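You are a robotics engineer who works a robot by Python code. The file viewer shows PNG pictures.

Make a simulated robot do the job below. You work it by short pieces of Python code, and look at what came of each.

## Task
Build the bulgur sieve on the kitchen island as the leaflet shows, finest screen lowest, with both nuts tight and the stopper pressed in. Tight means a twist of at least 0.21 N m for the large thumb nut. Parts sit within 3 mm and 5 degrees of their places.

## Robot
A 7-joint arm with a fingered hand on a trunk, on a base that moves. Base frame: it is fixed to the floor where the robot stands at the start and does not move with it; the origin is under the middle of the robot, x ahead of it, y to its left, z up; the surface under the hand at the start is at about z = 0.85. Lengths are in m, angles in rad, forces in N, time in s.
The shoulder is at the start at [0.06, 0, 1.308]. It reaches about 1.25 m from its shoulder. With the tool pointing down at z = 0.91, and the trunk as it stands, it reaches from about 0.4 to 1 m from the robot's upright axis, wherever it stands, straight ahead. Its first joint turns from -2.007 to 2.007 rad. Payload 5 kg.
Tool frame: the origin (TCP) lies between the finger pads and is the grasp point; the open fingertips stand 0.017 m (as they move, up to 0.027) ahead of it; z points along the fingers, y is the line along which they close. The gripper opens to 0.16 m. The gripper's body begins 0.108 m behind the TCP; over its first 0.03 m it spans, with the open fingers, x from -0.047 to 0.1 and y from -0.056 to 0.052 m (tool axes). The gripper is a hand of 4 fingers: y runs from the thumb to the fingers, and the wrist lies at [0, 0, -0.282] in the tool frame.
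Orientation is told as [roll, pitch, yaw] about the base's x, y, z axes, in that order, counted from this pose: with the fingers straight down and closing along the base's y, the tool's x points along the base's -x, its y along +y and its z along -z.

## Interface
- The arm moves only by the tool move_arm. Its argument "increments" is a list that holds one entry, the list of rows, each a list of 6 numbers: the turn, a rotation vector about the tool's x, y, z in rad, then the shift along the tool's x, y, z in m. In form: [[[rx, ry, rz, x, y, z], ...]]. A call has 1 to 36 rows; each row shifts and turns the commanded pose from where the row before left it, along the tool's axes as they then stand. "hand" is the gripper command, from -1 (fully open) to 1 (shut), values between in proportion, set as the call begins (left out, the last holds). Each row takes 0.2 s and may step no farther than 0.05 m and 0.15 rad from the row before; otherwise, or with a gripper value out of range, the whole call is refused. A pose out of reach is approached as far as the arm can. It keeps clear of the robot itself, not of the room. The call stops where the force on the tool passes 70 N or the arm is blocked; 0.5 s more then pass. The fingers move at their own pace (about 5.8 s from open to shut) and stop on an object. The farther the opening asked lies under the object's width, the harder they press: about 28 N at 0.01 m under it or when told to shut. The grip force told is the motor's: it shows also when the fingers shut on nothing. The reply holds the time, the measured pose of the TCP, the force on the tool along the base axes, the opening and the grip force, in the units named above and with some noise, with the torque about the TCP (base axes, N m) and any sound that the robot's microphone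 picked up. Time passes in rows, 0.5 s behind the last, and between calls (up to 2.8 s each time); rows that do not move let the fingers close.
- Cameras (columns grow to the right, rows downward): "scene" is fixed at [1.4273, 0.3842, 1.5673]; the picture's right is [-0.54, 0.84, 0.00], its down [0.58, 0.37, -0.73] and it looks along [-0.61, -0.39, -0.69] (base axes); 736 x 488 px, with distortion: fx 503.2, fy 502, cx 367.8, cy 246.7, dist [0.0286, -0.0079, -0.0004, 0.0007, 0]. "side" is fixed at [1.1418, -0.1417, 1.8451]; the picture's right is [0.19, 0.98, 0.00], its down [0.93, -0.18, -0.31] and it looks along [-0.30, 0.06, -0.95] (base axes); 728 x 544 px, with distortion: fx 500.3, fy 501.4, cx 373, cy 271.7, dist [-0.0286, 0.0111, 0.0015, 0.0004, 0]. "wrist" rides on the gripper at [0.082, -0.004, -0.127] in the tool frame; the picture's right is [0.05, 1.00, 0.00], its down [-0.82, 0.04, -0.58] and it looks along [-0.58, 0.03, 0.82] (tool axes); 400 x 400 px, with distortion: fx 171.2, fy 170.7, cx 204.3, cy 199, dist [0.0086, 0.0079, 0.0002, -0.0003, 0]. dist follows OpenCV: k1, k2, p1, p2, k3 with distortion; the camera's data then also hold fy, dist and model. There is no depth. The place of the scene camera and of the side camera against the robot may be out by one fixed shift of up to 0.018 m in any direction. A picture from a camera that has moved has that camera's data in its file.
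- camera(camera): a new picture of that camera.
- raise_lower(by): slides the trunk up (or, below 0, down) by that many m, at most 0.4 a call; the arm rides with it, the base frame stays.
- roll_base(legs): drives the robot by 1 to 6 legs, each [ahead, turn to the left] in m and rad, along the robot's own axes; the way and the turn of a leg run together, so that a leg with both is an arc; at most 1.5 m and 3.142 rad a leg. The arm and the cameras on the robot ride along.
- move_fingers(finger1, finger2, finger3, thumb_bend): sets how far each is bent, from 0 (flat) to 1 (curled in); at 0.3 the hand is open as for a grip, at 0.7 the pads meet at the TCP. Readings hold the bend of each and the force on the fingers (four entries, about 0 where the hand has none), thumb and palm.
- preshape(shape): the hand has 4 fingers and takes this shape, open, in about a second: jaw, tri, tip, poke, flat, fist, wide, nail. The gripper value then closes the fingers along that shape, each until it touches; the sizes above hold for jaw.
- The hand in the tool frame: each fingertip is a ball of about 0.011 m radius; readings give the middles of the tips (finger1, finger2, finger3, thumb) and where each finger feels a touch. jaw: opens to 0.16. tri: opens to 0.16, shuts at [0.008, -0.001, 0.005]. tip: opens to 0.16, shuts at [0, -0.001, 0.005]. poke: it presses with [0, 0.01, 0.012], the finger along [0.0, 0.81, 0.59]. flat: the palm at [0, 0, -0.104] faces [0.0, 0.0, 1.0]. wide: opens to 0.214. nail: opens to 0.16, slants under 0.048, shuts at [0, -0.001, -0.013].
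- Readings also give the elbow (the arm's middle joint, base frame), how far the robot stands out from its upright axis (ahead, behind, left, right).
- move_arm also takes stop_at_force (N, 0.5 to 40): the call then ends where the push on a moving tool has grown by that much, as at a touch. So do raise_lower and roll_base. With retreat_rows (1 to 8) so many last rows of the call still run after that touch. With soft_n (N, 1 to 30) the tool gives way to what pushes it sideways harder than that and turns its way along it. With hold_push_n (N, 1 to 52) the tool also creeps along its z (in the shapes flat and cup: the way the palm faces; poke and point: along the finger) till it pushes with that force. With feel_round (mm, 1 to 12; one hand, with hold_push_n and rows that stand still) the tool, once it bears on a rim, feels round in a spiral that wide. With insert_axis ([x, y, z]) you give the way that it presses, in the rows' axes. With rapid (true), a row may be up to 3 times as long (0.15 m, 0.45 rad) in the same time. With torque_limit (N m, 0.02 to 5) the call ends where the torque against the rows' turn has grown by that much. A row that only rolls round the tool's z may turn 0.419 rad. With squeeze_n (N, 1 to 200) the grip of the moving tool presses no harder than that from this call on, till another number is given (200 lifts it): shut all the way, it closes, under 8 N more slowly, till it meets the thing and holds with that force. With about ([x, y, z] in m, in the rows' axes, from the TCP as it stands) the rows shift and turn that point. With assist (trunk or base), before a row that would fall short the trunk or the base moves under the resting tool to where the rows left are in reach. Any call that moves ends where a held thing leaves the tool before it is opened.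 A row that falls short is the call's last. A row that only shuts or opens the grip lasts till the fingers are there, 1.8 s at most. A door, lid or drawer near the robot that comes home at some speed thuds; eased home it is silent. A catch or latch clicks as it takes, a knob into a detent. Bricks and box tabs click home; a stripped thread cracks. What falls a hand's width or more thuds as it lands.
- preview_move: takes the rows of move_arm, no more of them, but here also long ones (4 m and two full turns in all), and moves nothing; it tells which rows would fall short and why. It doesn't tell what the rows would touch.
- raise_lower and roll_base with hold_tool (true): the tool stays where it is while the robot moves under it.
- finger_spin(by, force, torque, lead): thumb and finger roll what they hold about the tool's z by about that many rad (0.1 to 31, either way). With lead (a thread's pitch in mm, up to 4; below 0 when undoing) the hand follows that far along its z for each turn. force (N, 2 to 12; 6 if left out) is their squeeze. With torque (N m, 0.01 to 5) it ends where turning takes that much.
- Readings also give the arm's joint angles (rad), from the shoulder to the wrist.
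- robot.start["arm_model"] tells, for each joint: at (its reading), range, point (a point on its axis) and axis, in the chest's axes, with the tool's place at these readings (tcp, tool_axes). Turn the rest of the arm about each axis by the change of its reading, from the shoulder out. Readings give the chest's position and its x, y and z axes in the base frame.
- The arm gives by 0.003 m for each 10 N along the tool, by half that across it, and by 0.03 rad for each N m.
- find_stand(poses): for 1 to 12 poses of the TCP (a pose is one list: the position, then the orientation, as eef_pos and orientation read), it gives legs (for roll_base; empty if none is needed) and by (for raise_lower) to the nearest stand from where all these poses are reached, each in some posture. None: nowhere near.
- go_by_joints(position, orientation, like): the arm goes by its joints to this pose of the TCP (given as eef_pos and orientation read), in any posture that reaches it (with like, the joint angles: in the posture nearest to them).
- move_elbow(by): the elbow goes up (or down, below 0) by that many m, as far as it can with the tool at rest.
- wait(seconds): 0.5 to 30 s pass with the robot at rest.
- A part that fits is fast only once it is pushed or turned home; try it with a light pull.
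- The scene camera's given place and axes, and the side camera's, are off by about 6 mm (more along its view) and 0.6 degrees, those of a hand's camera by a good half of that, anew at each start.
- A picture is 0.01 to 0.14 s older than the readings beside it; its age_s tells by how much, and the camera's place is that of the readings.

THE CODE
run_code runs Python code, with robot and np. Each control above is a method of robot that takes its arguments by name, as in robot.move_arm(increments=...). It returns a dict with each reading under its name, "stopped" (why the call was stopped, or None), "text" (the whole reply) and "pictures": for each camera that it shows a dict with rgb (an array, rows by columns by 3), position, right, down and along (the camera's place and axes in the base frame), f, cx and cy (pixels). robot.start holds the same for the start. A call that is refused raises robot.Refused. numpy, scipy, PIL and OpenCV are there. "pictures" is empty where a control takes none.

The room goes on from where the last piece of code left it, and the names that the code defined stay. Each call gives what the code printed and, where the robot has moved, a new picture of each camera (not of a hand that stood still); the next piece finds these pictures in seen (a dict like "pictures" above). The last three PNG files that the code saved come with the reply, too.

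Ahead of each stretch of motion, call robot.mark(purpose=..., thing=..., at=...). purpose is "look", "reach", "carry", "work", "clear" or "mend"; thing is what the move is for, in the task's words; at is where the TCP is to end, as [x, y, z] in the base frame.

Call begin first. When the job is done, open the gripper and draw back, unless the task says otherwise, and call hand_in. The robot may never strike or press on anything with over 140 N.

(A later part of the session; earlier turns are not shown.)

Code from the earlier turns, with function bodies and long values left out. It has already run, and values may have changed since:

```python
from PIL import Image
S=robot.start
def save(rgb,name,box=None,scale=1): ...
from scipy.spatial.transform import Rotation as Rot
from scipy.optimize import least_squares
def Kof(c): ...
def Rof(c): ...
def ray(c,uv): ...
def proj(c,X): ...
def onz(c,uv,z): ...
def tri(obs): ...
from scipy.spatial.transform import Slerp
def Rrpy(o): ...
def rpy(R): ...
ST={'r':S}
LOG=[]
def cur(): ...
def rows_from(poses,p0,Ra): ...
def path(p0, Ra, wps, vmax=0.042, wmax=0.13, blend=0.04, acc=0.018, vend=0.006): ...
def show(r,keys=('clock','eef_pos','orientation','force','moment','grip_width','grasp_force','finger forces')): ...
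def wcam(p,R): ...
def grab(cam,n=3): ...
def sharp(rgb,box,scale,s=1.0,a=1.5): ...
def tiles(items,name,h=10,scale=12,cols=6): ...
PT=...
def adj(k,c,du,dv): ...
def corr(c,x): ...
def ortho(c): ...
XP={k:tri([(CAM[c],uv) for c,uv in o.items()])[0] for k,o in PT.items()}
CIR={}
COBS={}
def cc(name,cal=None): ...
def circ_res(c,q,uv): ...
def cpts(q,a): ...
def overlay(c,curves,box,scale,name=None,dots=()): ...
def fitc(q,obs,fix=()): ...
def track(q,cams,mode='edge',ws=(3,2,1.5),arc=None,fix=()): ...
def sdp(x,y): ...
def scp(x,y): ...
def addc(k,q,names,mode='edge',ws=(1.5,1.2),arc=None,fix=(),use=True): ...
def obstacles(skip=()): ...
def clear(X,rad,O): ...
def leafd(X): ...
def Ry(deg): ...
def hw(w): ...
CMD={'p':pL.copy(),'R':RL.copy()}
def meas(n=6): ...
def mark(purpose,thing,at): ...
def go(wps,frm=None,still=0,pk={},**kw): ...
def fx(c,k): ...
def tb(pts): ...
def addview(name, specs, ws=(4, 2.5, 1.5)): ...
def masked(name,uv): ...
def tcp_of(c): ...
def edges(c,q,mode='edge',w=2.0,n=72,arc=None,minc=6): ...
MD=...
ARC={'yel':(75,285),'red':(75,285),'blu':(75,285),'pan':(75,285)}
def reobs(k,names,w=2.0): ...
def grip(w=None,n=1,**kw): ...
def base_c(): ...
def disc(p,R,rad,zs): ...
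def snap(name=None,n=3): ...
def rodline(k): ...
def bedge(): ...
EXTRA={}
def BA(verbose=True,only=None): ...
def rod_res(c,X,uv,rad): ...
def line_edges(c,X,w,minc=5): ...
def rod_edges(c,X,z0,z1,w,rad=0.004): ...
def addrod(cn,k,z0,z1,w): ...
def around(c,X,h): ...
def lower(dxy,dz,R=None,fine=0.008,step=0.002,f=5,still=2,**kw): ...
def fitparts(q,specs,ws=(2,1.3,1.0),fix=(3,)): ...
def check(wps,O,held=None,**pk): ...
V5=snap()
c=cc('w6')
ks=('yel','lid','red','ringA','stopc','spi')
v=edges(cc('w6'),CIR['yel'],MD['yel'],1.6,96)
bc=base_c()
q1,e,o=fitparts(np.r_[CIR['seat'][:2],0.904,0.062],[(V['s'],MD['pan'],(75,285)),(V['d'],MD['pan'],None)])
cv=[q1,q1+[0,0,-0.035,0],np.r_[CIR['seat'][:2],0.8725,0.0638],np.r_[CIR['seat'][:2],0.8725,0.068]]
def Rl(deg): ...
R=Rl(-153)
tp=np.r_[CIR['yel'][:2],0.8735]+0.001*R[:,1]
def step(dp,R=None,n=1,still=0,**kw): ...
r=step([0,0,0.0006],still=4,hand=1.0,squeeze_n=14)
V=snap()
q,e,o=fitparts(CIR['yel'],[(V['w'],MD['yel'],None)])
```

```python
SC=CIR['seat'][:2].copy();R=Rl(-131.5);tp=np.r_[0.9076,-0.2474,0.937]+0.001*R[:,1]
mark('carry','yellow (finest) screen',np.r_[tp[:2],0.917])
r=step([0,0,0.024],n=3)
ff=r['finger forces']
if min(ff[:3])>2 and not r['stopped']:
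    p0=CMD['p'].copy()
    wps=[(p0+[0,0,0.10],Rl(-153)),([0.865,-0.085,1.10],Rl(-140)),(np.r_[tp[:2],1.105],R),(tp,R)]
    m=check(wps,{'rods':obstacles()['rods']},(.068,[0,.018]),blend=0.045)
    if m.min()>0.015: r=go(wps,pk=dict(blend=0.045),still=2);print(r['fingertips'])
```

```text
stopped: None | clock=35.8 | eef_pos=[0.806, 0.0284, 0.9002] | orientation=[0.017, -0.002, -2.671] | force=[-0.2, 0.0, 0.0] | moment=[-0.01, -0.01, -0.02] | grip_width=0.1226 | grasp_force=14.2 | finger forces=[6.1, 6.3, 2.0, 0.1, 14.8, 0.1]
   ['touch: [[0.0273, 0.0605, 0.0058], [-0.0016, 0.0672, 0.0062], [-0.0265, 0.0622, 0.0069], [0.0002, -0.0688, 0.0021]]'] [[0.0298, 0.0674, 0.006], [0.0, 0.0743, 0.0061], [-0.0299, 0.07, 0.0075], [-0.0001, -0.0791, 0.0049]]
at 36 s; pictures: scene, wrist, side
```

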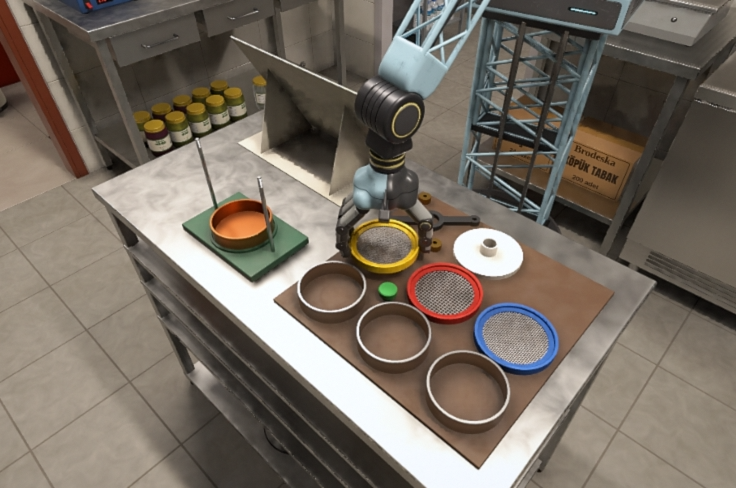

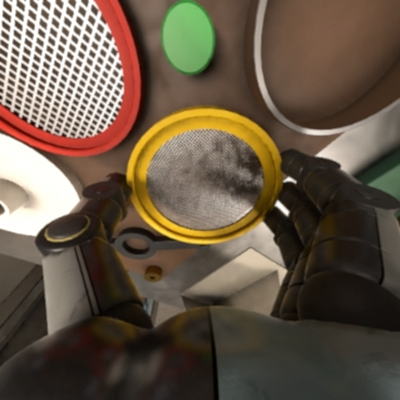

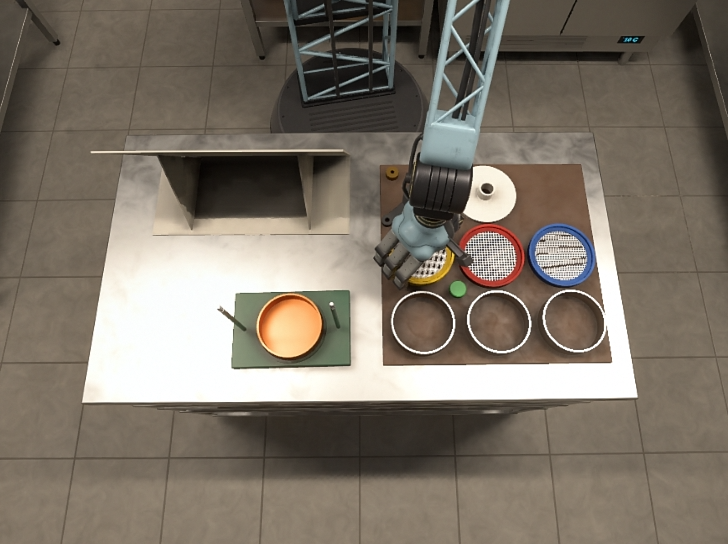

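```python
p0=CMD['p'].copy()
wps=[(p0+[0,0,0.10],Rl(-153)),([0.865,-0.085,1.10],Rl(-140)),(np.r_[tp[:2],1.105],R),(tp,R)]
m=check(wps,{'rods':obstacles()['rods']},(.068,[0,.018]),blend=0.045)
assert m.min()>0.012
r=go(wps,pk=dict(blend=0.045),still=2);print(r['fingertips'])
V=snap('w7')
q0=np.r_[V['p']+V['R']@[-0.0008,0,0.0013],0.0682]
q,e,o=fitparts(q0,[(V['w'],MD['yel'],None)]);print('w',q,e,V['R'].T@(q[:3]-V['p']))
q2,e,o2=fitparts(q0,[(V['s'],MD['yel'],(75,285)),(V['d'],MD['yel'],(-45,85))]);print('sd',q2,e)
cv=[q,q2,np.r_[0.9078,-0.247,0.9038,0.062],np.vstack([rodline('rod1'),rodline('rod2')]),bedge()]
Image.fromarray(np.hstack([overlay(V[k],cv,around(V[k],bc+[0,0,0.04],45),10,dots=[d]) for k,d in zip('sd',o2)])).save('a.png')
overlay(V['w'],cv,(40,0,320,300),5,'b.png');
```

```text
17 min clear [0.137  0.023  0.0199]
stopped: None | clock=39.7 | eef_pos=[0.9073, -0.2479, 0.9369] | orientation=[0.015, 0.0, -2.295] | force=[0.1, 0.2, 0.0] | moment=[-0.01, 0.0, 0.02] | grip_width=0.1226 | grasp_force=14.2 | finger forces=[6.0, 6.3, 2.1, 0.0, 14.9, 0.0]
  rows 19 err [-0.001   0.0002 -0.0001] [-0.0027 -0.003   0.0001]
   ['mean force: [0.31, -0.18, -1.24]', 'touch: [[0.0271, 0.0608, 0.0058], [-0.0008, 0.0674, 0.0045], [-0.0255, 0.062, 0.0065], [-0.0002, -0.0689, 0.0022]]']
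[[0.0298, 0.0674, 0.006], [0.0, 0.0743, 0.0061], [-0.0299, 0.07, 0.0075], [-0.0001, -0.0791, 0.0049]]
tcp by camera [ 0.9092 -0.2479  0.9358] [ 0.017  -0.0002 -2.2933]
w [ 0.9088 -0.2486  0.9342  0.0682] 0.14 [-0.0008  0.0001  0.0016]
sd [ 0.909  -0.2478  0.9349  0.0682] 0.19
at 40 s; pictures: scene, wrist, side, a.png, b.png
```

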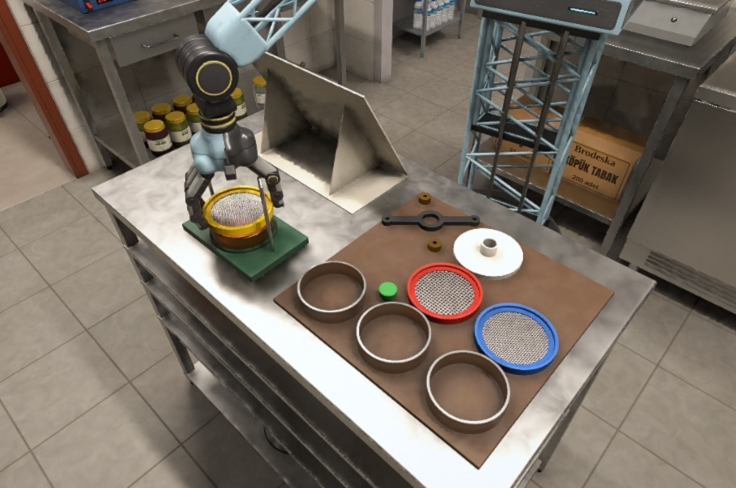

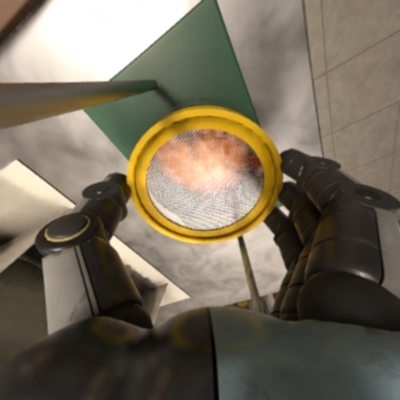

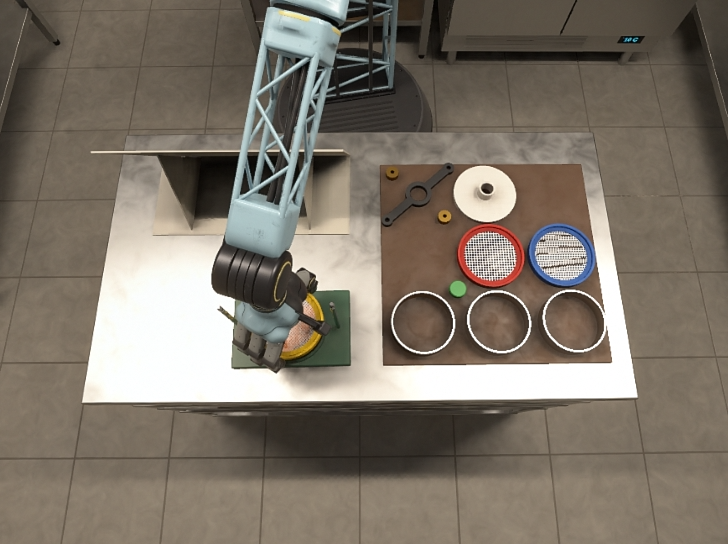

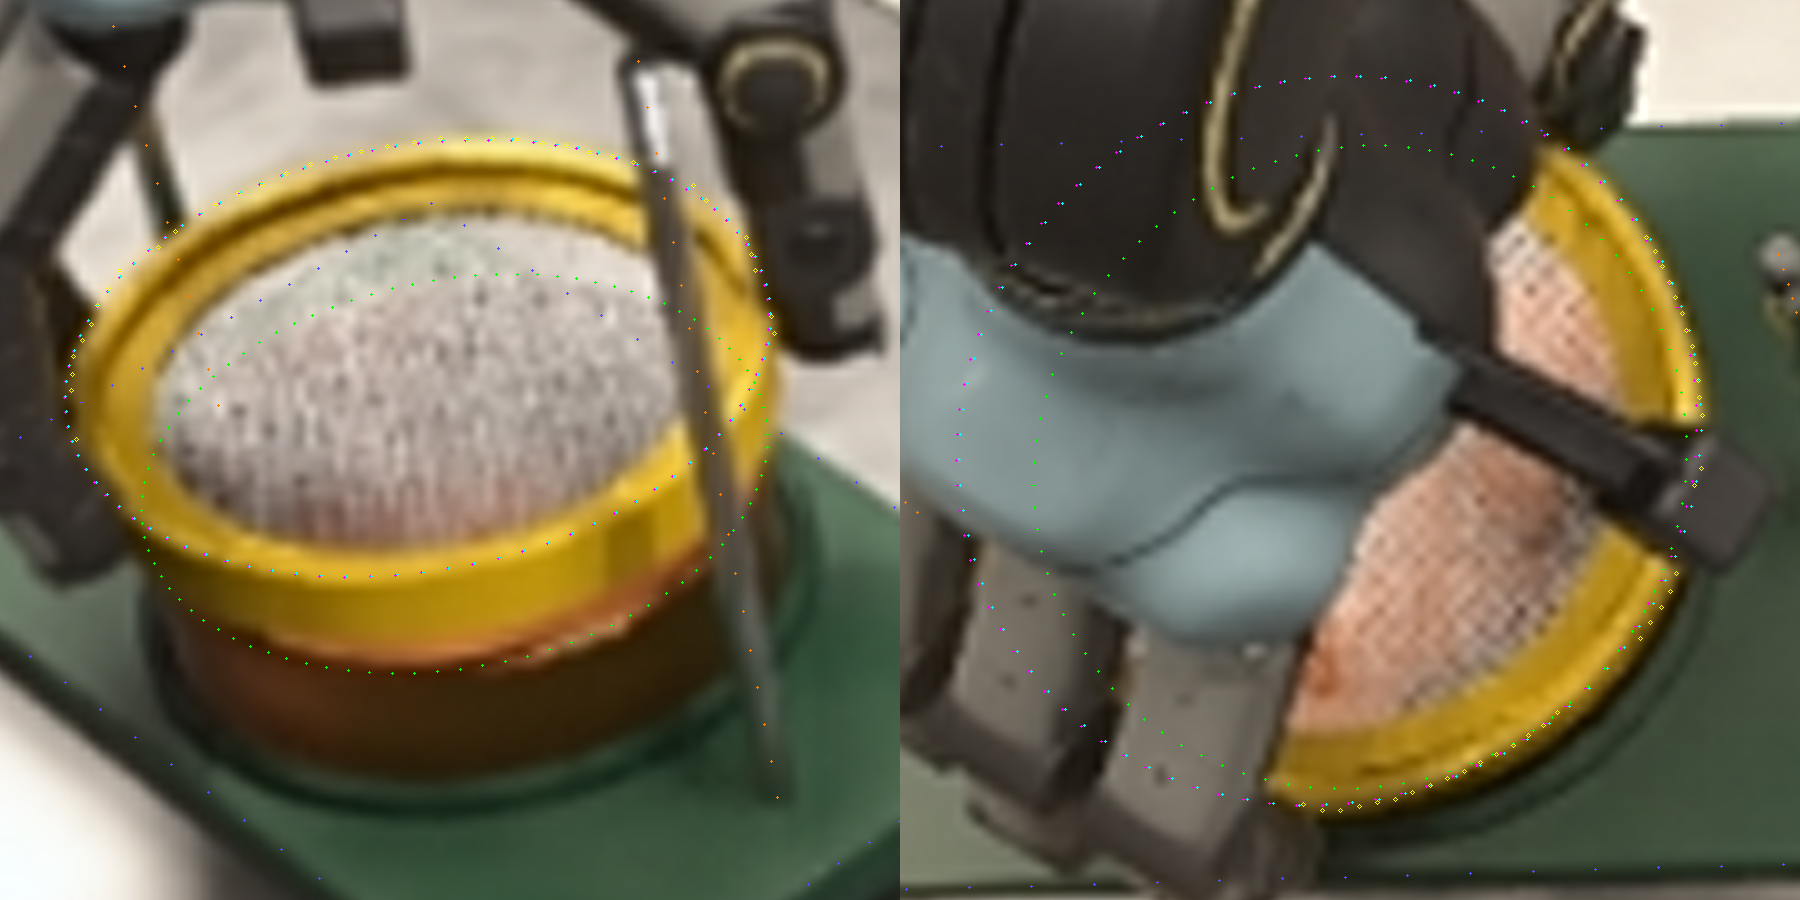

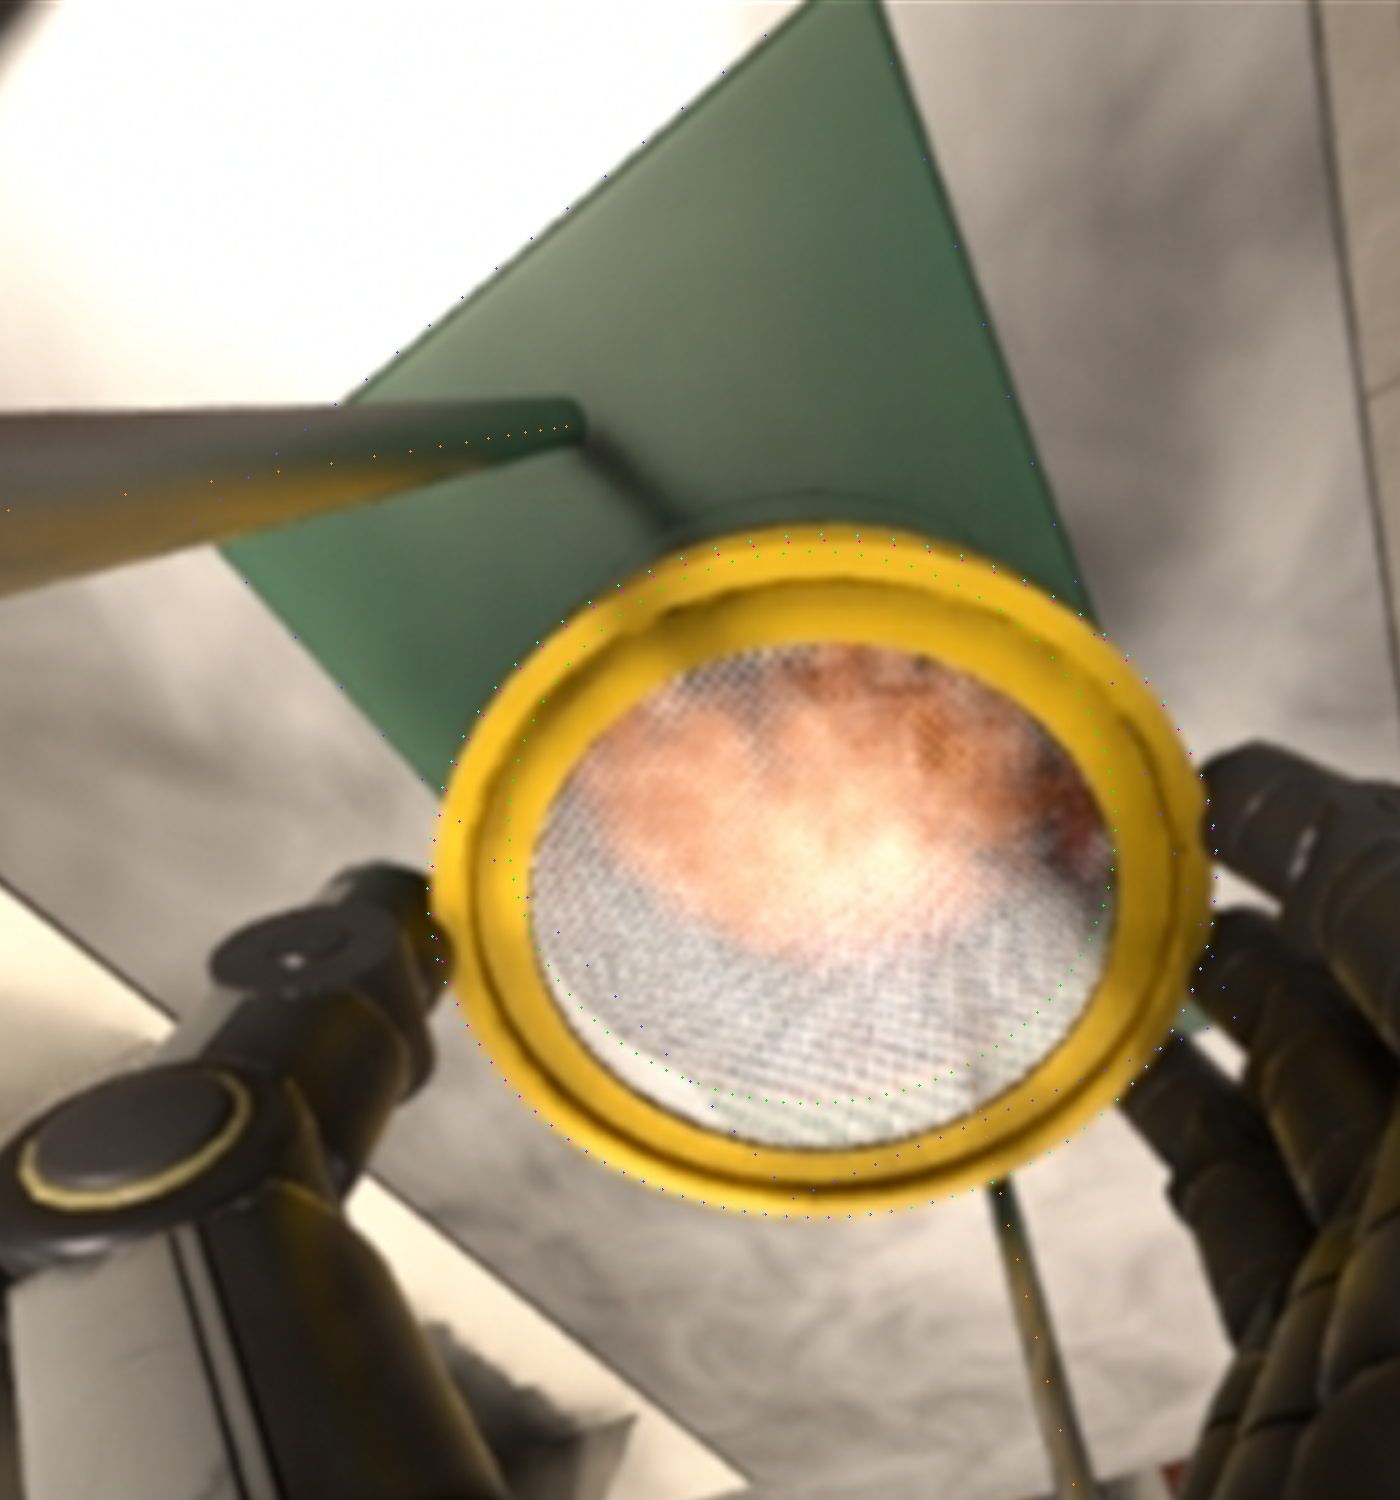

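```python
mark('carry','yellow (finest) screen',CMD['p']+[-0.001,0.0002,-0.02])
r=lower([-0.001,0.0002],0.024,fine=0.014,f=5)
V=snap()
def held(V,k,off,rad,wa=None):
    q0=np.r_[V['p']+V['R']@np.array(off),rad]
    q,e,o=fitparts(q0,[(V['w'],MD[k],wa)]);print('w ',q,e,V['R'].T@(q[:3]-V['p']))
    q2,e,o2=fitparts(q,[(V['s'],MD[k],ARC.get(k)),(V['d'],MD[k],(-45,85))]);print('sd',q2,e)
    Image.fromarray(np.hstack([overlay(V[j],[q,q2],around(V[j],q2[:3]-[0,0,.01],50),8,dots=[d]) for j,d in zip('sd',o2)])).save('a.png')
    return q,q2
held(V,'yel',[-0.0008,0,0.0013],0.0682);
```

```text
stopped: stopped in row 10: the force on the tool changed by as much as was asked; the commanded pose now lies on the row's line, as far along as the tool got | clock=42.3 | eef_pos=[0.9087, -0.2489, 0.9157] | orientation=[0.015, 0.001, -2.295] | force=[-0.7, 0.1, 0.8] | moment=[0.03, -0.04, 0.02] | grip_width=0.122 | grasp_force=13.7 | finger forces=[6.0, 6.2, 1.6, 0.0, 15.0, 0.1]
   ['touch: [[0.0268, 0.0602, 0.0061], [-0.001, 0.0666, 0.0061], [-0.0258, 0.0619, 0.0064], [-0.0002, -0.0682, 0.0026]]', "stopped in row 10: the force on the tool changed by as much as was asked; the commanded pose now lies on the row's line, as far along as the tool got"]
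  err [ 0.0014 -0.001   0.0027]
tcp by camera [ 0.9093 -0.2482  0.916 ] [ 0.0181  0.0001 -2.2946]
w  [ 0.9087 -0.2488  0.9144  0.0682] 0.1 [-0.0008 -0.0001  0.0016]
sd [ 0.9086 -0.2482  0.9142  0.0682] 0.13
at 42 s; pictures: scene, wrist, side, a.png
```

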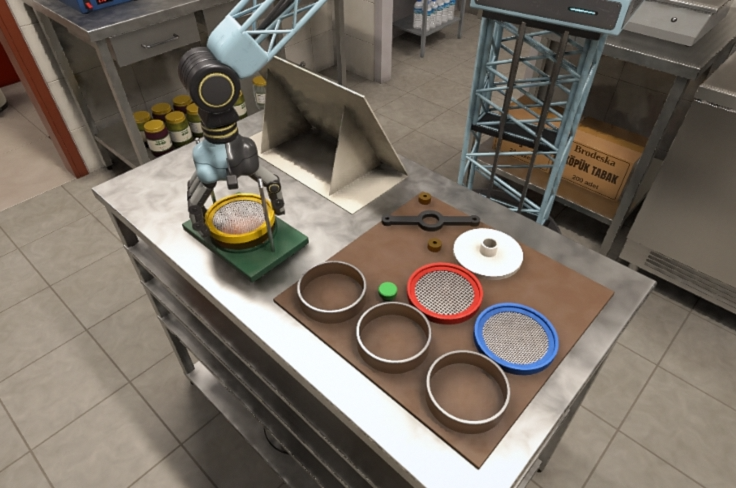

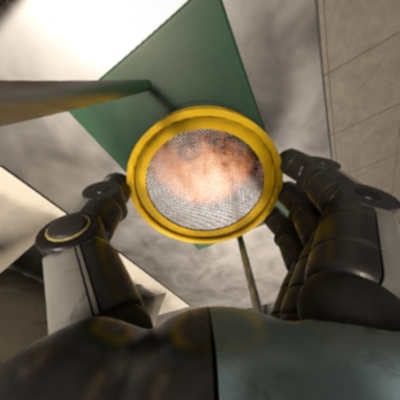

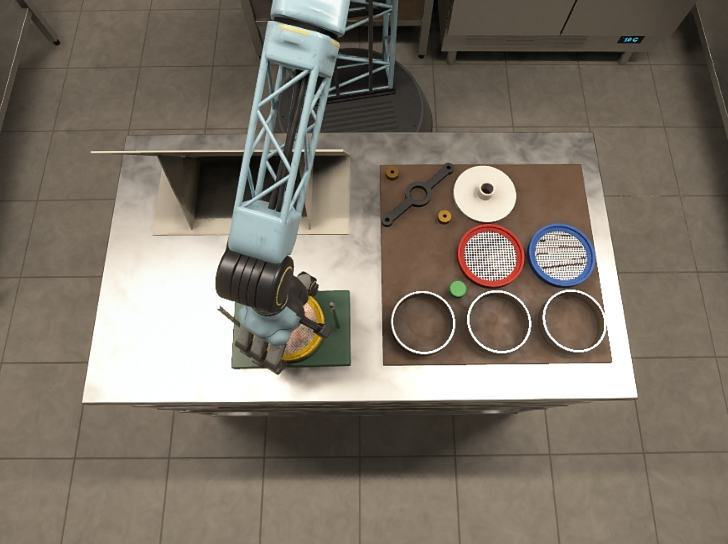

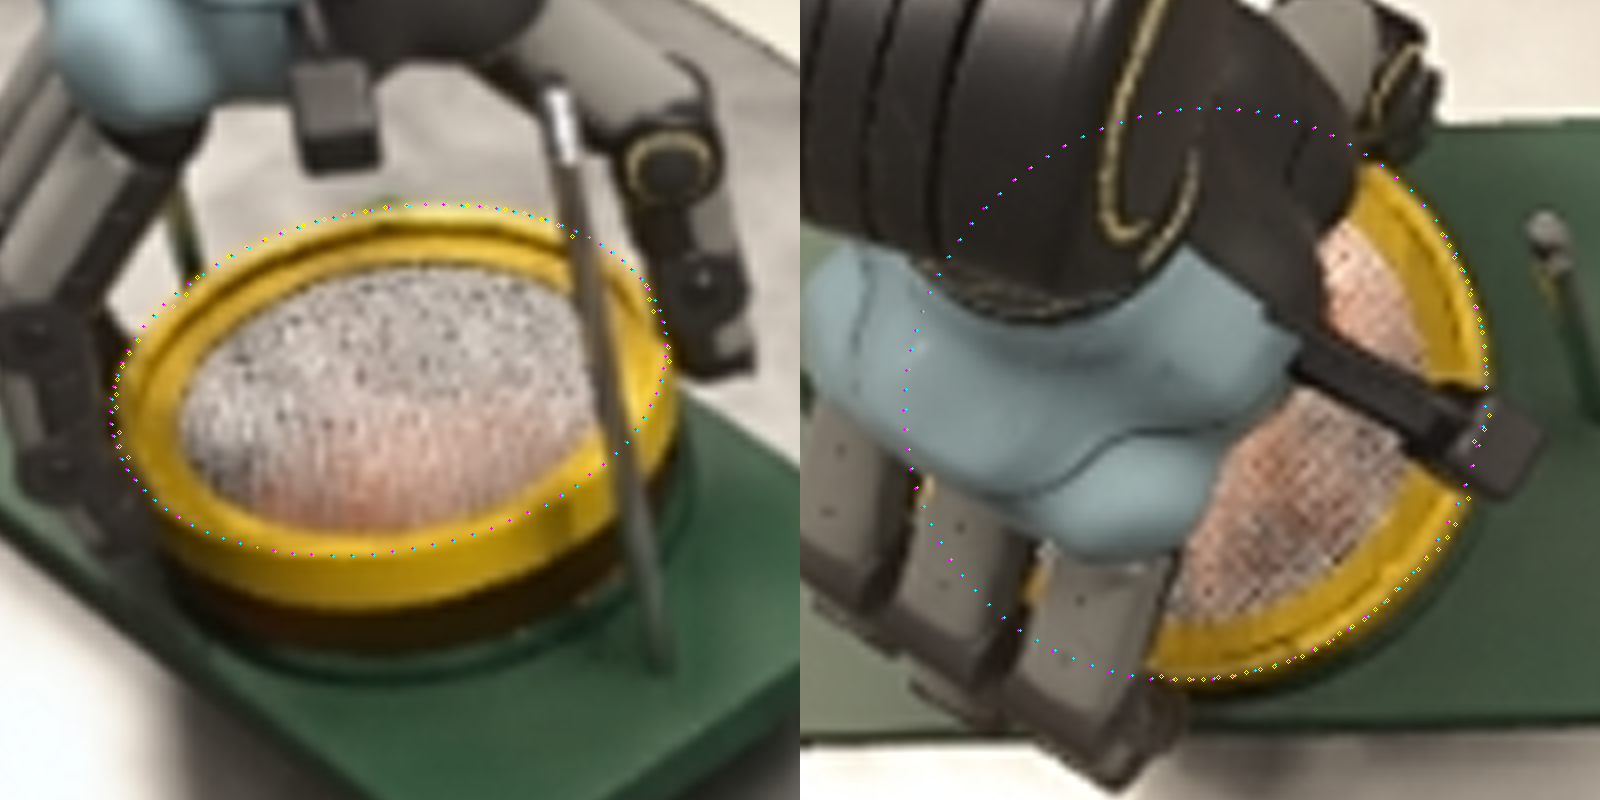

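```python
def pv(wps):
    rows=rows_from([(np.array(p,float),R) for p,R in wps],CMD['p'],CMD['R']);print(robot.preview_move(increments=[rows])['text'])
p0=CMD['p'].copy()
pv([(np.r_[p0[:2],1.095],CMD['R']),(np.r_[CIR['ringC'][:2],1.0],Ry(-55)),(np.r_[CIR['ringC'][:2],0.885],Ry(-55))])
poses=[[*map(float,CIR['ringC'][:2]),0.885,0,0,-0.96],[*map(float,CIR['ringC'][:2]),1.0,0,0,-0.96],[0.907,-0.248,1.1,0,0,-1.2],[0.606,0.013,0.88,0,0,-1.2]]
print(robot.find_stand(poses=poses)['text'])
print(ST['r']['text'])
```

```text
would fall short: row 2, 3 (row 2: the arm is stretched; short by 0.034 m and 0.087 rad; no clear posture reaches the last pose from here; it does with the base 0.1 m ahead and 0.0 to the left and the trunk moved by -0.15; it does with the tool turned by [0.297, -0.436, 0.0] rad about the base axes; with assist the robot looks for a place from which the rows are in reach)
fingertips at the last pose, as now bent (base frame): [[1.034, 0.359, 0.879], [1.057, 0.339, 0.879], [1.071, 0.311, 0.878], [0.931, 0.25, 0.88]]
legs: [[0.0, 0.464], [0.1677, 0.0], [0.0, -0.464]]
by: 0.0
clock: 42.3
eef_pos: [0.9087, -0.2489, 0.9157]
orientation: [0.015, 0.001, -2.295]
force: [-0.7, 0.1, 0.8]
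moment: [0.03, -0.04, 0.02]
grip_width: 0.122
grasp_force: 13.7
shape: jaw
bend: [0.42, 0.38, 0.4, 0.38]
finger forces: [6.0, 6.2, 1.6, 0.0, 15.0, 0.1]
fingertips: [[0.0298, 0.0674, 0.006], [0.0, 0.0743, 0.0061], [-0.0299, 0.07, 0.0075], [-0.0001, -0.0791, 0.0049]]
touch: [[0.0268, 0.0602, 0.0061], [-0.001, 0.0666, 0.0061], [-0.0258, 0.0619, 0.0064], [-0.0002, -0.0682, 0.0026]]
joint angles: [0.119, 1.251, -0.367, 0.988, 0.424, 0.953, 0.234]
elbow: [0.5396, -0.0724, 1.4246]
joints allow a turn about the tool's z of: [2.967, -3.665]
trunk travel left (down, up): [-0.663, 0.327]
robot x, y, heading: [0.004, 0.0021, -0.001]
stands out: [1.005, 0.31, 0.35, 0.35]
chest position: [-0.0003, -0.001, 1.3082]
chest axes: [[1.0, 0.0, 0.0], [0.0, 1.0, 0.0], [0.0, 0.0, 1.0]]
stopped in row 10: the force on the tool changed by as much as was asked; the commanded pose now lies on the row's line, as far along as the tool got
at 42 s; pictures: scene, wrist, side
```

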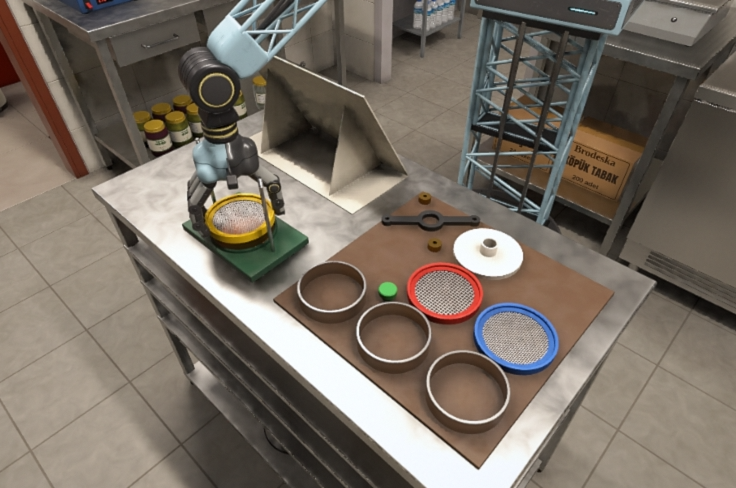

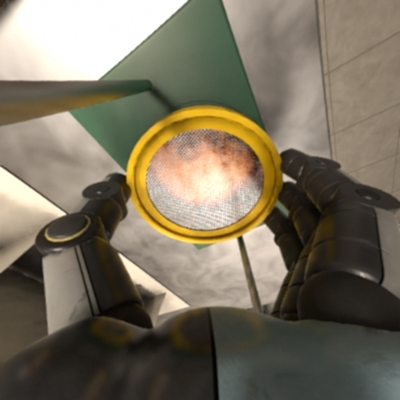

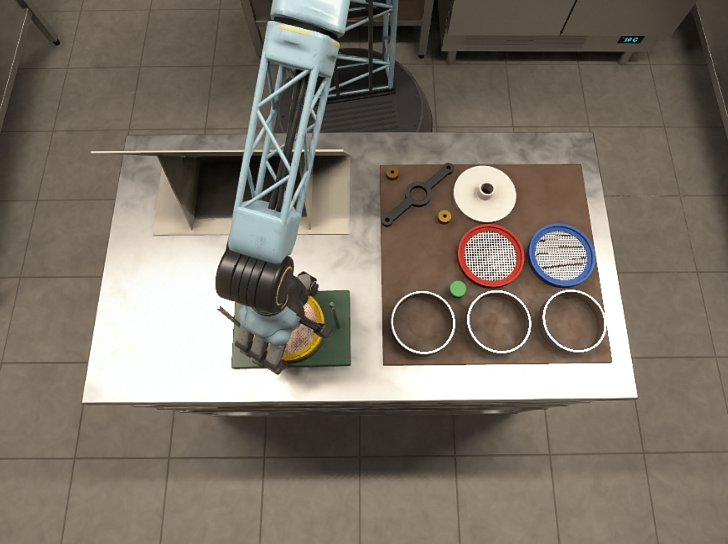

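```python
mark('clear','yellow (finest) screen',CMD['p']+[0,0,0.17])
r=grip(0.149)
p0=CMD['p'].copy();R=Ry(-55);tp=np.r_[CIR['ringC'][:2],0.955]+0.001*R[:,1];t1=tp-[0.085,0,0]
wps=[(np.r_[p0[:2],1.10],CMD['R']),([0.908,-0.06,1.11],Ry(-105)),(t1+[0,-0.04,0.035],Ry(-58)),(t1,R)]
pk=dict(blend=0.045,vmax=0.046)
m=check(wps,{'rods':obstacles()['rods']},**pk);assert m.min()>0.015
mark('reach','spacer ring',tp)
r=go(wps,pk=pk);before=cur()
r=robot.roll_base(legs=[[0.085,0.0]]);ST['r']=r;print(r['text'])
V=snap()
overlay(V['w'],[CIR[k] for k in('lid','spi','red','blu','ringA','ringB','ringC','stopc')]+[[XP[k] for k in('mat2','mat3','mat1')]],(0,0,400,300),4,'a.png');
```

```text
stopped: None | clock=43.9 | eef_pos=[0.9088, -0.2489, 0.9152] | orientation=[0.015, 0.0, -2.295] | force=[0.1, 1.0, -0.4] | moment=[0.0, 0.0, -0.01] | grip_width=0.1489 | grasp_force=0.0 | finger forces=[0.1, 0.1, 0.1, 0.0, 0.0, 0.0]
  tips [[0.0305, 0.0845, 0.0053], [-0.0001, 0.085, 0.0051], [-0.0304, 0.0846, 0.0072], [0.0008, -0.0871, 0.0041]] [0.33, 0.33, 0.33, 0.33]
   ['mean force: [-0.22, 0.11, 0.57]']
20 min clear [0.14   0.0289]
stopped: None | clock=48.3 | eef_pos=[0.9132, 0.2961, 0.9541] | orientation=[-0.001, -0.008, -0.962] | force=[0.9, 0.6, 0.0] | moment=[-0.01, 0.03, 0.0] | grip_width=0.1493 | grasp_force=0.0 | finger forces=[0.0, 0.0, 0.0, 0.0, 0.0, 0.0]
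  rows 20 err [ 0.0016 -0.001  -0.0009] [-0.0071 -0.0038 -0.0021]
clock: 49.8
eef_pos: [0.9967, 0.295, 0.9533]
orientation: [-0.001, -0.008, -0.963]
force: [-0.8, 0.6, 0.0]
moment: [0.02, -0.02, -0.06]
grip_width: 0.1493
grasp_force: 0.0
shape: jaw
bend: [0.33, 0.33, 0.33, 0.33]
finger forces: [0.1, 0.0, 0.0, 0.1, 0.1, 0.0]
fingertips: [[0.0305, 0.0845, 0.0053], [-0.0001, 0.085, 0.0051], [-0.0304, 0.0846, 0.0072], [0.0008, -0.0871, 0.0041]]
joint angles: [-0.387, 1.227, -0.126, 0.892, 0.129, 1.026, -0.33]
elbow: [0.5953, 0.1786, 1.4355]
trunk travel left (down, up): [-0.663, 0.327]
robot x, y, heading: [0.0857, 0.0011, 0.001]
stands out: [1.017, 0.31, 0.387, 0.35]
chest position: [0.0845, -0.0007, 1.3081]
chest axes: [[1.0, -0.0003, 0.0002], [0.0003, 1.0, -0.0001], [-0.0002, 0.0001, 1.0]]
tcp by camera [0.9976 0.2949 0.953 ] [ 0.0013 -0.0101 -0.9646]
at 50 s; pictures: scene, wrist, side, a.png
```

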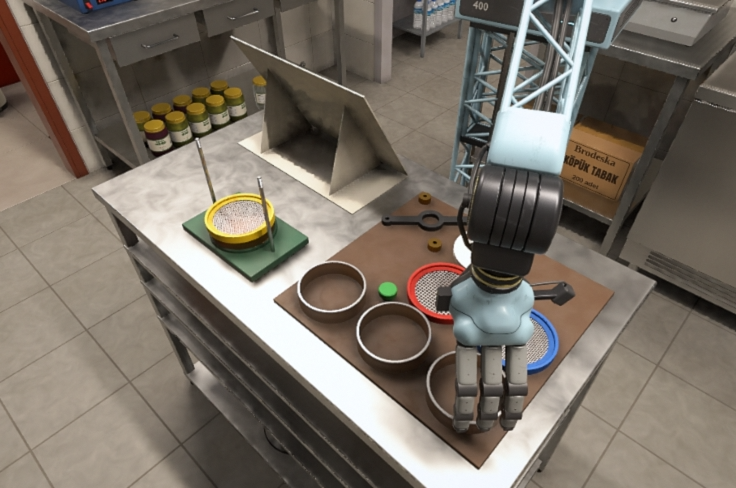

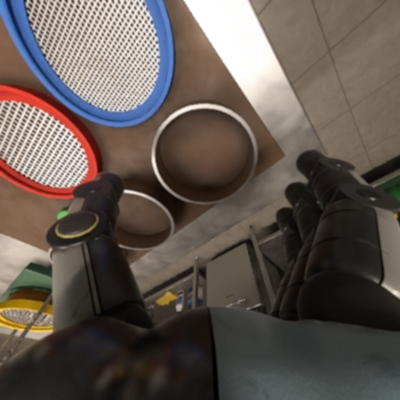

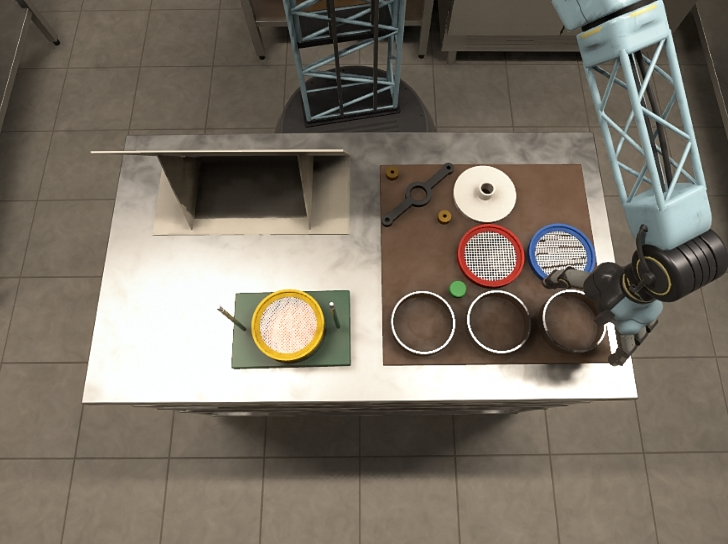

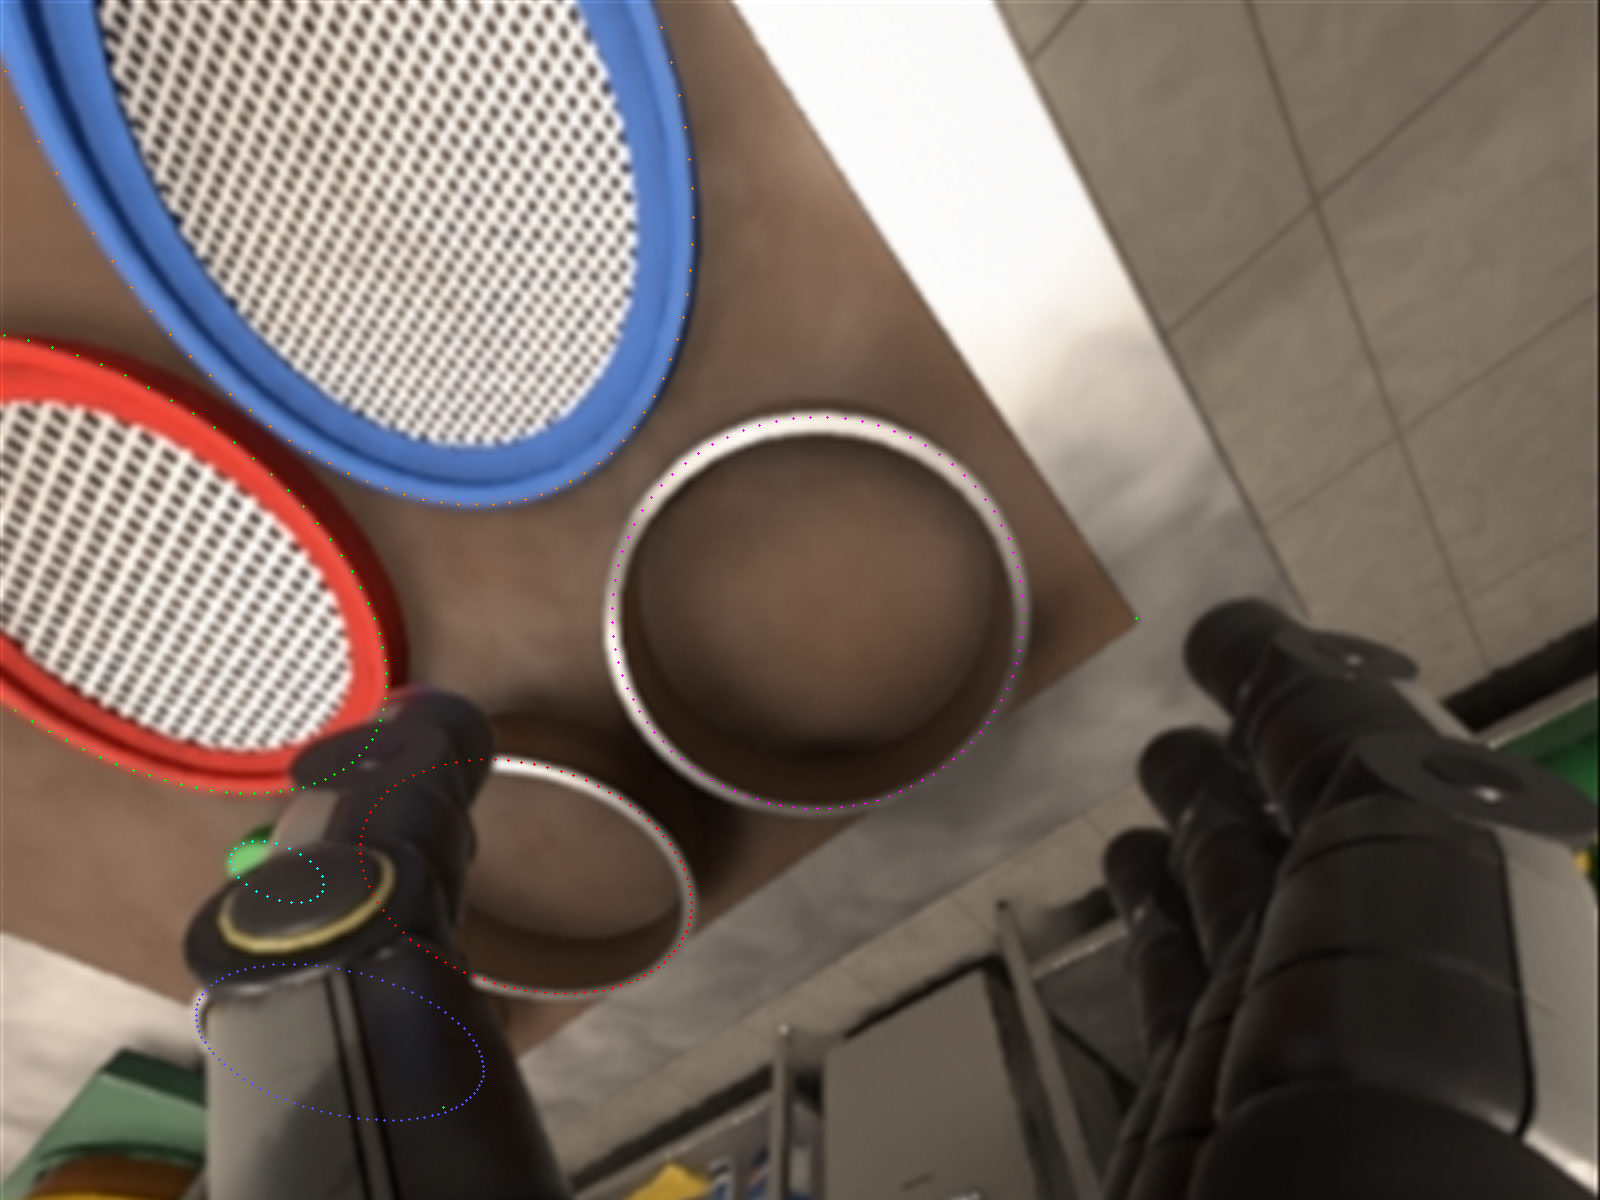

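```python
def top(V,k,z,rad):
    sp=[(V['s'],MD[k],ARC.get(k)),(V['d'],MD[k],ARC.get(k) if k!='yel' else None)]
    q,e,o=fitparts(np.r_[SC+[0.001,0],z,rad],sp);print('stack top',k,q,e,'off',q[:2]-SC)
    Image.fromarray(np.hstack([overlay(V[j],[q,bedge(),np.vstack([rodline('rod1'),rodline('rod2')])],around(V[j],q[:3]-[0,0,.01],66),6,dots=[d]) for j,d in zip('sd',o)])).save('b.png')
    return q
qy=top(V,'yel',0.914,0.0682)
CMD['p']=CMD['p']+[0.0848,0,0]
tp=np.r_[CIR['ringC'][:2],0.8855]+0.001*R[:,1]
mark('reach','spacer ring',tp)
r=go([(tp,R)],pk=dict(vmax=0.025))
assert not r['stopped'] and abs(r['force'][2])<4 and np.linalg.norm(cur()[0]-tp)<0.005
r=grip(squeeze_n=14)
```

```text
stack top yel [ 0.9086 -0.2489  0.9135  0.0682] 0.12 off [ 0.0014 -0.0008]
stopped: None | clock=51.3 | eef_pos=[0.9963, 0.2947, 0.8831] | orientation=[-0.001, -0.008, -0.963] | force=[-1.1, 1.3, 0.1] | moment=[0.0, 0.03, -0.01] | grip_width=0.1493 | grasp_force=0.0 | finger forces=[0.1, 0.0, 0.0, 0.1, 0.1, 0.0]
  rows 5 err [-0.0003 -0.0024 -0.0024] [-0.0071 -0.0038 -0.0031]
stopped: None | clock=53.9 | eef_pos=[0.9964, 0.2947, 0.8832] | orientation=[0.001, -0.008, -0.963] | force=[0.7, 0.1, -0.4] | moment=[0.04, -0.11, -0.03] | grip_width=0.1098 | grasp_force=14.2 | finger forces=[4.8, 4.5, 5.8, 0.0, 15.3, 0.0]
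  tips [[0.0302, 0.0623, 0.0066], [0.0002, 0.0683, 0.0062], [-0.0297, 0.0615, 0.0056], [-0.0003, -0.0721, 0.0036]] [0.44, 0.41, 0.45, 0.42]
   ['mean force: [-0.07, 0.03, 0.16]', 'touch: [[0.0274, 0.0539, 0.0063], [-0.0002, 0.0596, 0.0063], [-0.0269, 0.0536, 0.0059], [-0.0007, -0.0628, 0.0007]]']
at 54 s; pictures: scene, wrist, side, b.png
```

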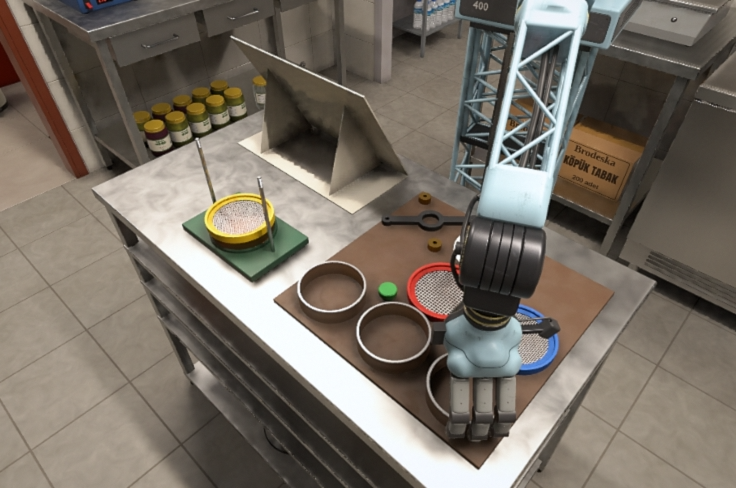

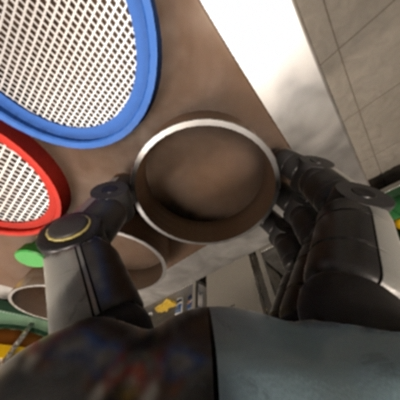

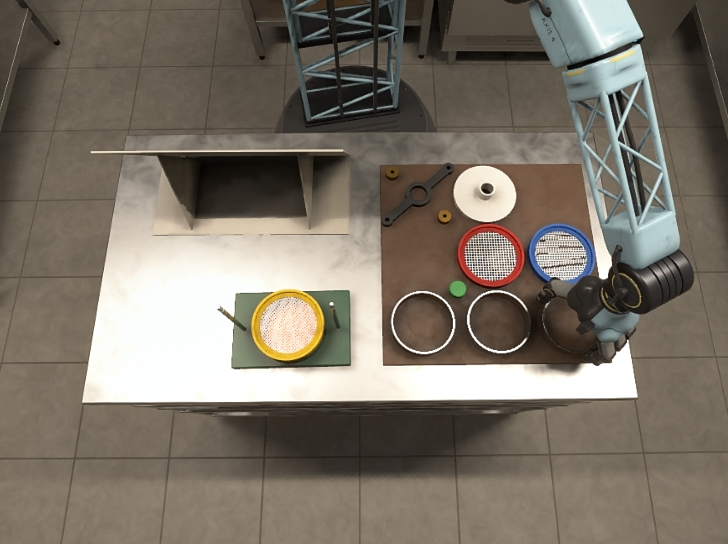

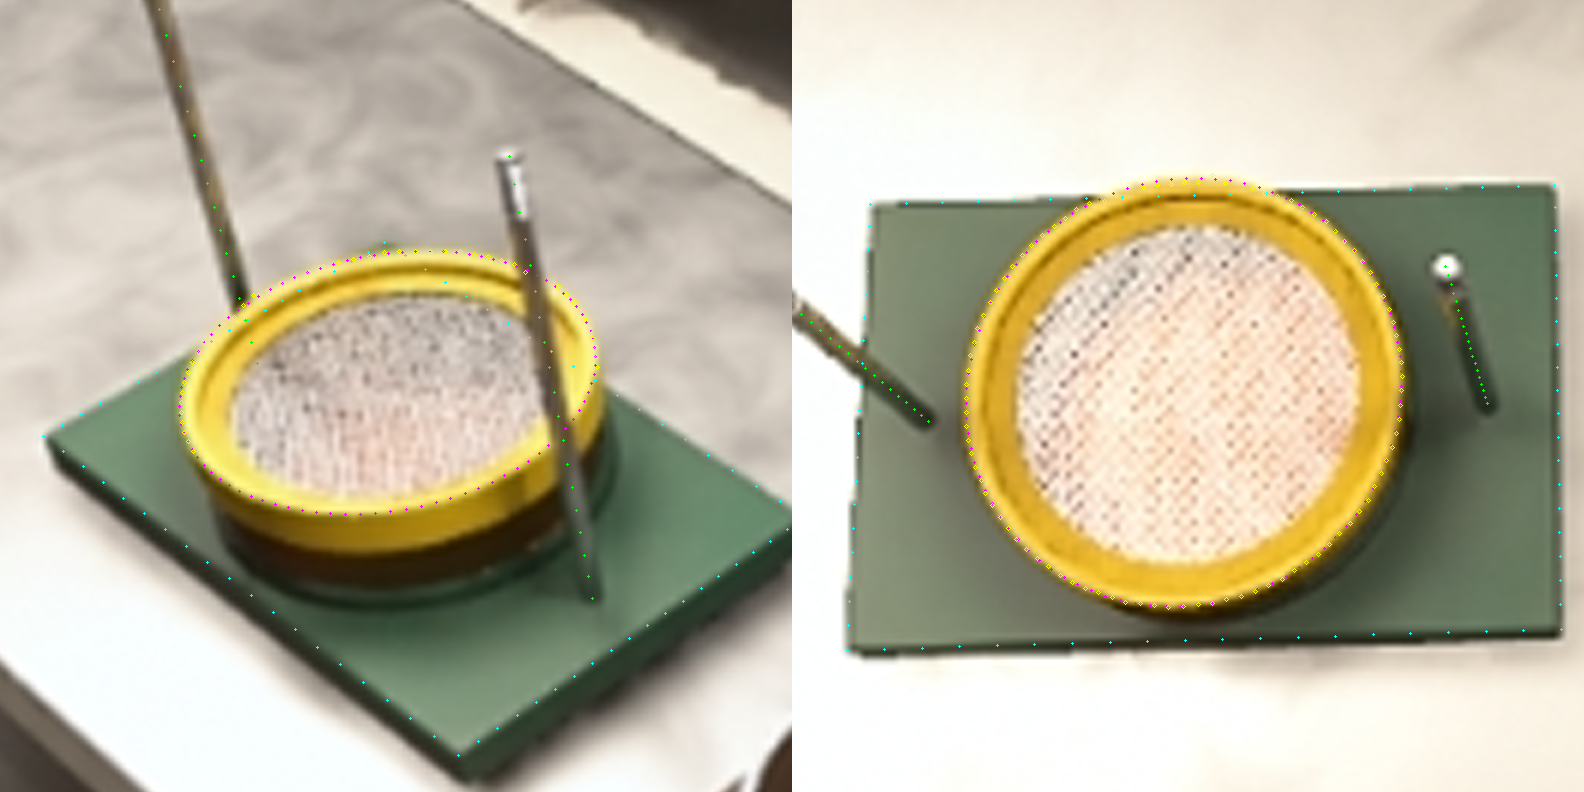

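```python
CMD['p']=CMD['p']+[0,-0.0015,-0.0015];CMD['R']=Rot.from_rotvec([-0.005,-0.003,-0.002]).as_matrix()@CMD['R']
def Rz(deg): return Rot.from_euler('z',deg,degrees=True).as_matrix()
def yawof(R): return np.degrees(rpy(R)[2])
def carry(thing,xy,zh,yaw,rad,zend,via=None):
    Rm=cur()[1];R=Rz(yaw-yawof(Rm))@Rm;tp=np.r_[xy,zh]+0.0012*R[:,1]*[1,1,0];p0=CMD['p'].copy()
    via=via if via is not None else [0.92,-0.05,1.108]
    wps=[(p0+[0,0,0.10],Rm),(via,Rz(0.8*(yaw-yawof(Rm)))@Rm),(np.r_[tp[:2],1.112],R),(tp,R)]
    pk=dict(blend=0.045,vmax=0.045)
    m=check(wps,{'rods':obstacles()['rods']},(rad,[0,.025]),**pk);assert m.min()>0.012
    mark('carry',thing,np.r_[tp[:2],zend]);return go(wps,pk=pk)
LUM=(.3,.3,.4);NLUM=(-.3,-.3,-.4)
def ringfit(q,c):
    q=np.array(q[:3],float)
    for w in(2.5,1.5,1.0):
        a=edges(c,np.r_[q,0.062],LUM,w,96);b=edges(c,np.r_[q,0.058],NLUM,w,96)
        s=least_squares(lambda x:np.r_[circ_res(c,np.r_[x,0.062],a),circ_res(c,np.r_[x,0.058],b)],q,x_scale=.001,loss='soft_l1',f_scale=.3);q=s.x
    return np.r_[q,0.06],round(float(np.median(np.abs(s.fun))),2)
def heldring(V):
    q,e=ringfit(V['p']+V['R']@[0,-0.0005,-0.006],V['w']);print('w ',q,e,V['R'].T@(q[:3]-V['p']))
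    q2,e,o2=fitparts(q,[(V['s'],'ridge',None),(V['d'],'ridge',(-45,85))]);print('sd',q2,e)
    Image.fromarray(np.hstack([overlay(V[j],[q,q2],around(V[j],q2[:3]-[0,0,.01],50),8,dots=[d]) for j,d in zip('sd',o2)])).save('a.png')
    return q,q2
r=carry('spacer ring',[0.9078,-0.2485],0.951,-65.6,.062,0.9335)
V=snap();q,q2=heldring(V)
overlay(V['w'],[q,qy,np.vstack([rodline('rod1'),rodline('rod2')]),bedge()],(60,0,360,300),5,'b.png');
```

```text
22 min clear [0.155  0.0295 0.0255]
stopped: None | clock=58.8 | eef_pos=[0.9099, -0.2497, 0.9519] | orientation=[-0.001, -0.01, -1.145] | force=[-0.4, -0.4, -2.1] | moment=[0.01, -0.02, 0.0] | grip_width=0.1091 | grasp_force=14.1 | finger forces=[4.7, 4.5, 5.6, 0.1, 15.2, 0.0]
  rows 22 err [ 0.001  -0.0017  0.0009] [-0.0026  0.001  -0.0001]
   ['touch: [[0.0283, 0.0549, 0.0068], [0.0, 0.0599, 0.0072], [-0.0266, 0.0541, 0.0058], [0.0002, -0.0632, 0.0003]]']
tcp by camera [ 0.9103 -0.2486  0.9509] [ 0.0016 -0.0114 -1.1453]
w  [ 0.9098 -0.2482  0.958   0.06  ] 0.17 [ 0.0005 -0.0003 -0.0072]
sd [ 0.9098 -0.2494  0.9556  0.06  ] 0.29
at 59 s; pictures: scene, wrist, side, a.png, b.png
```

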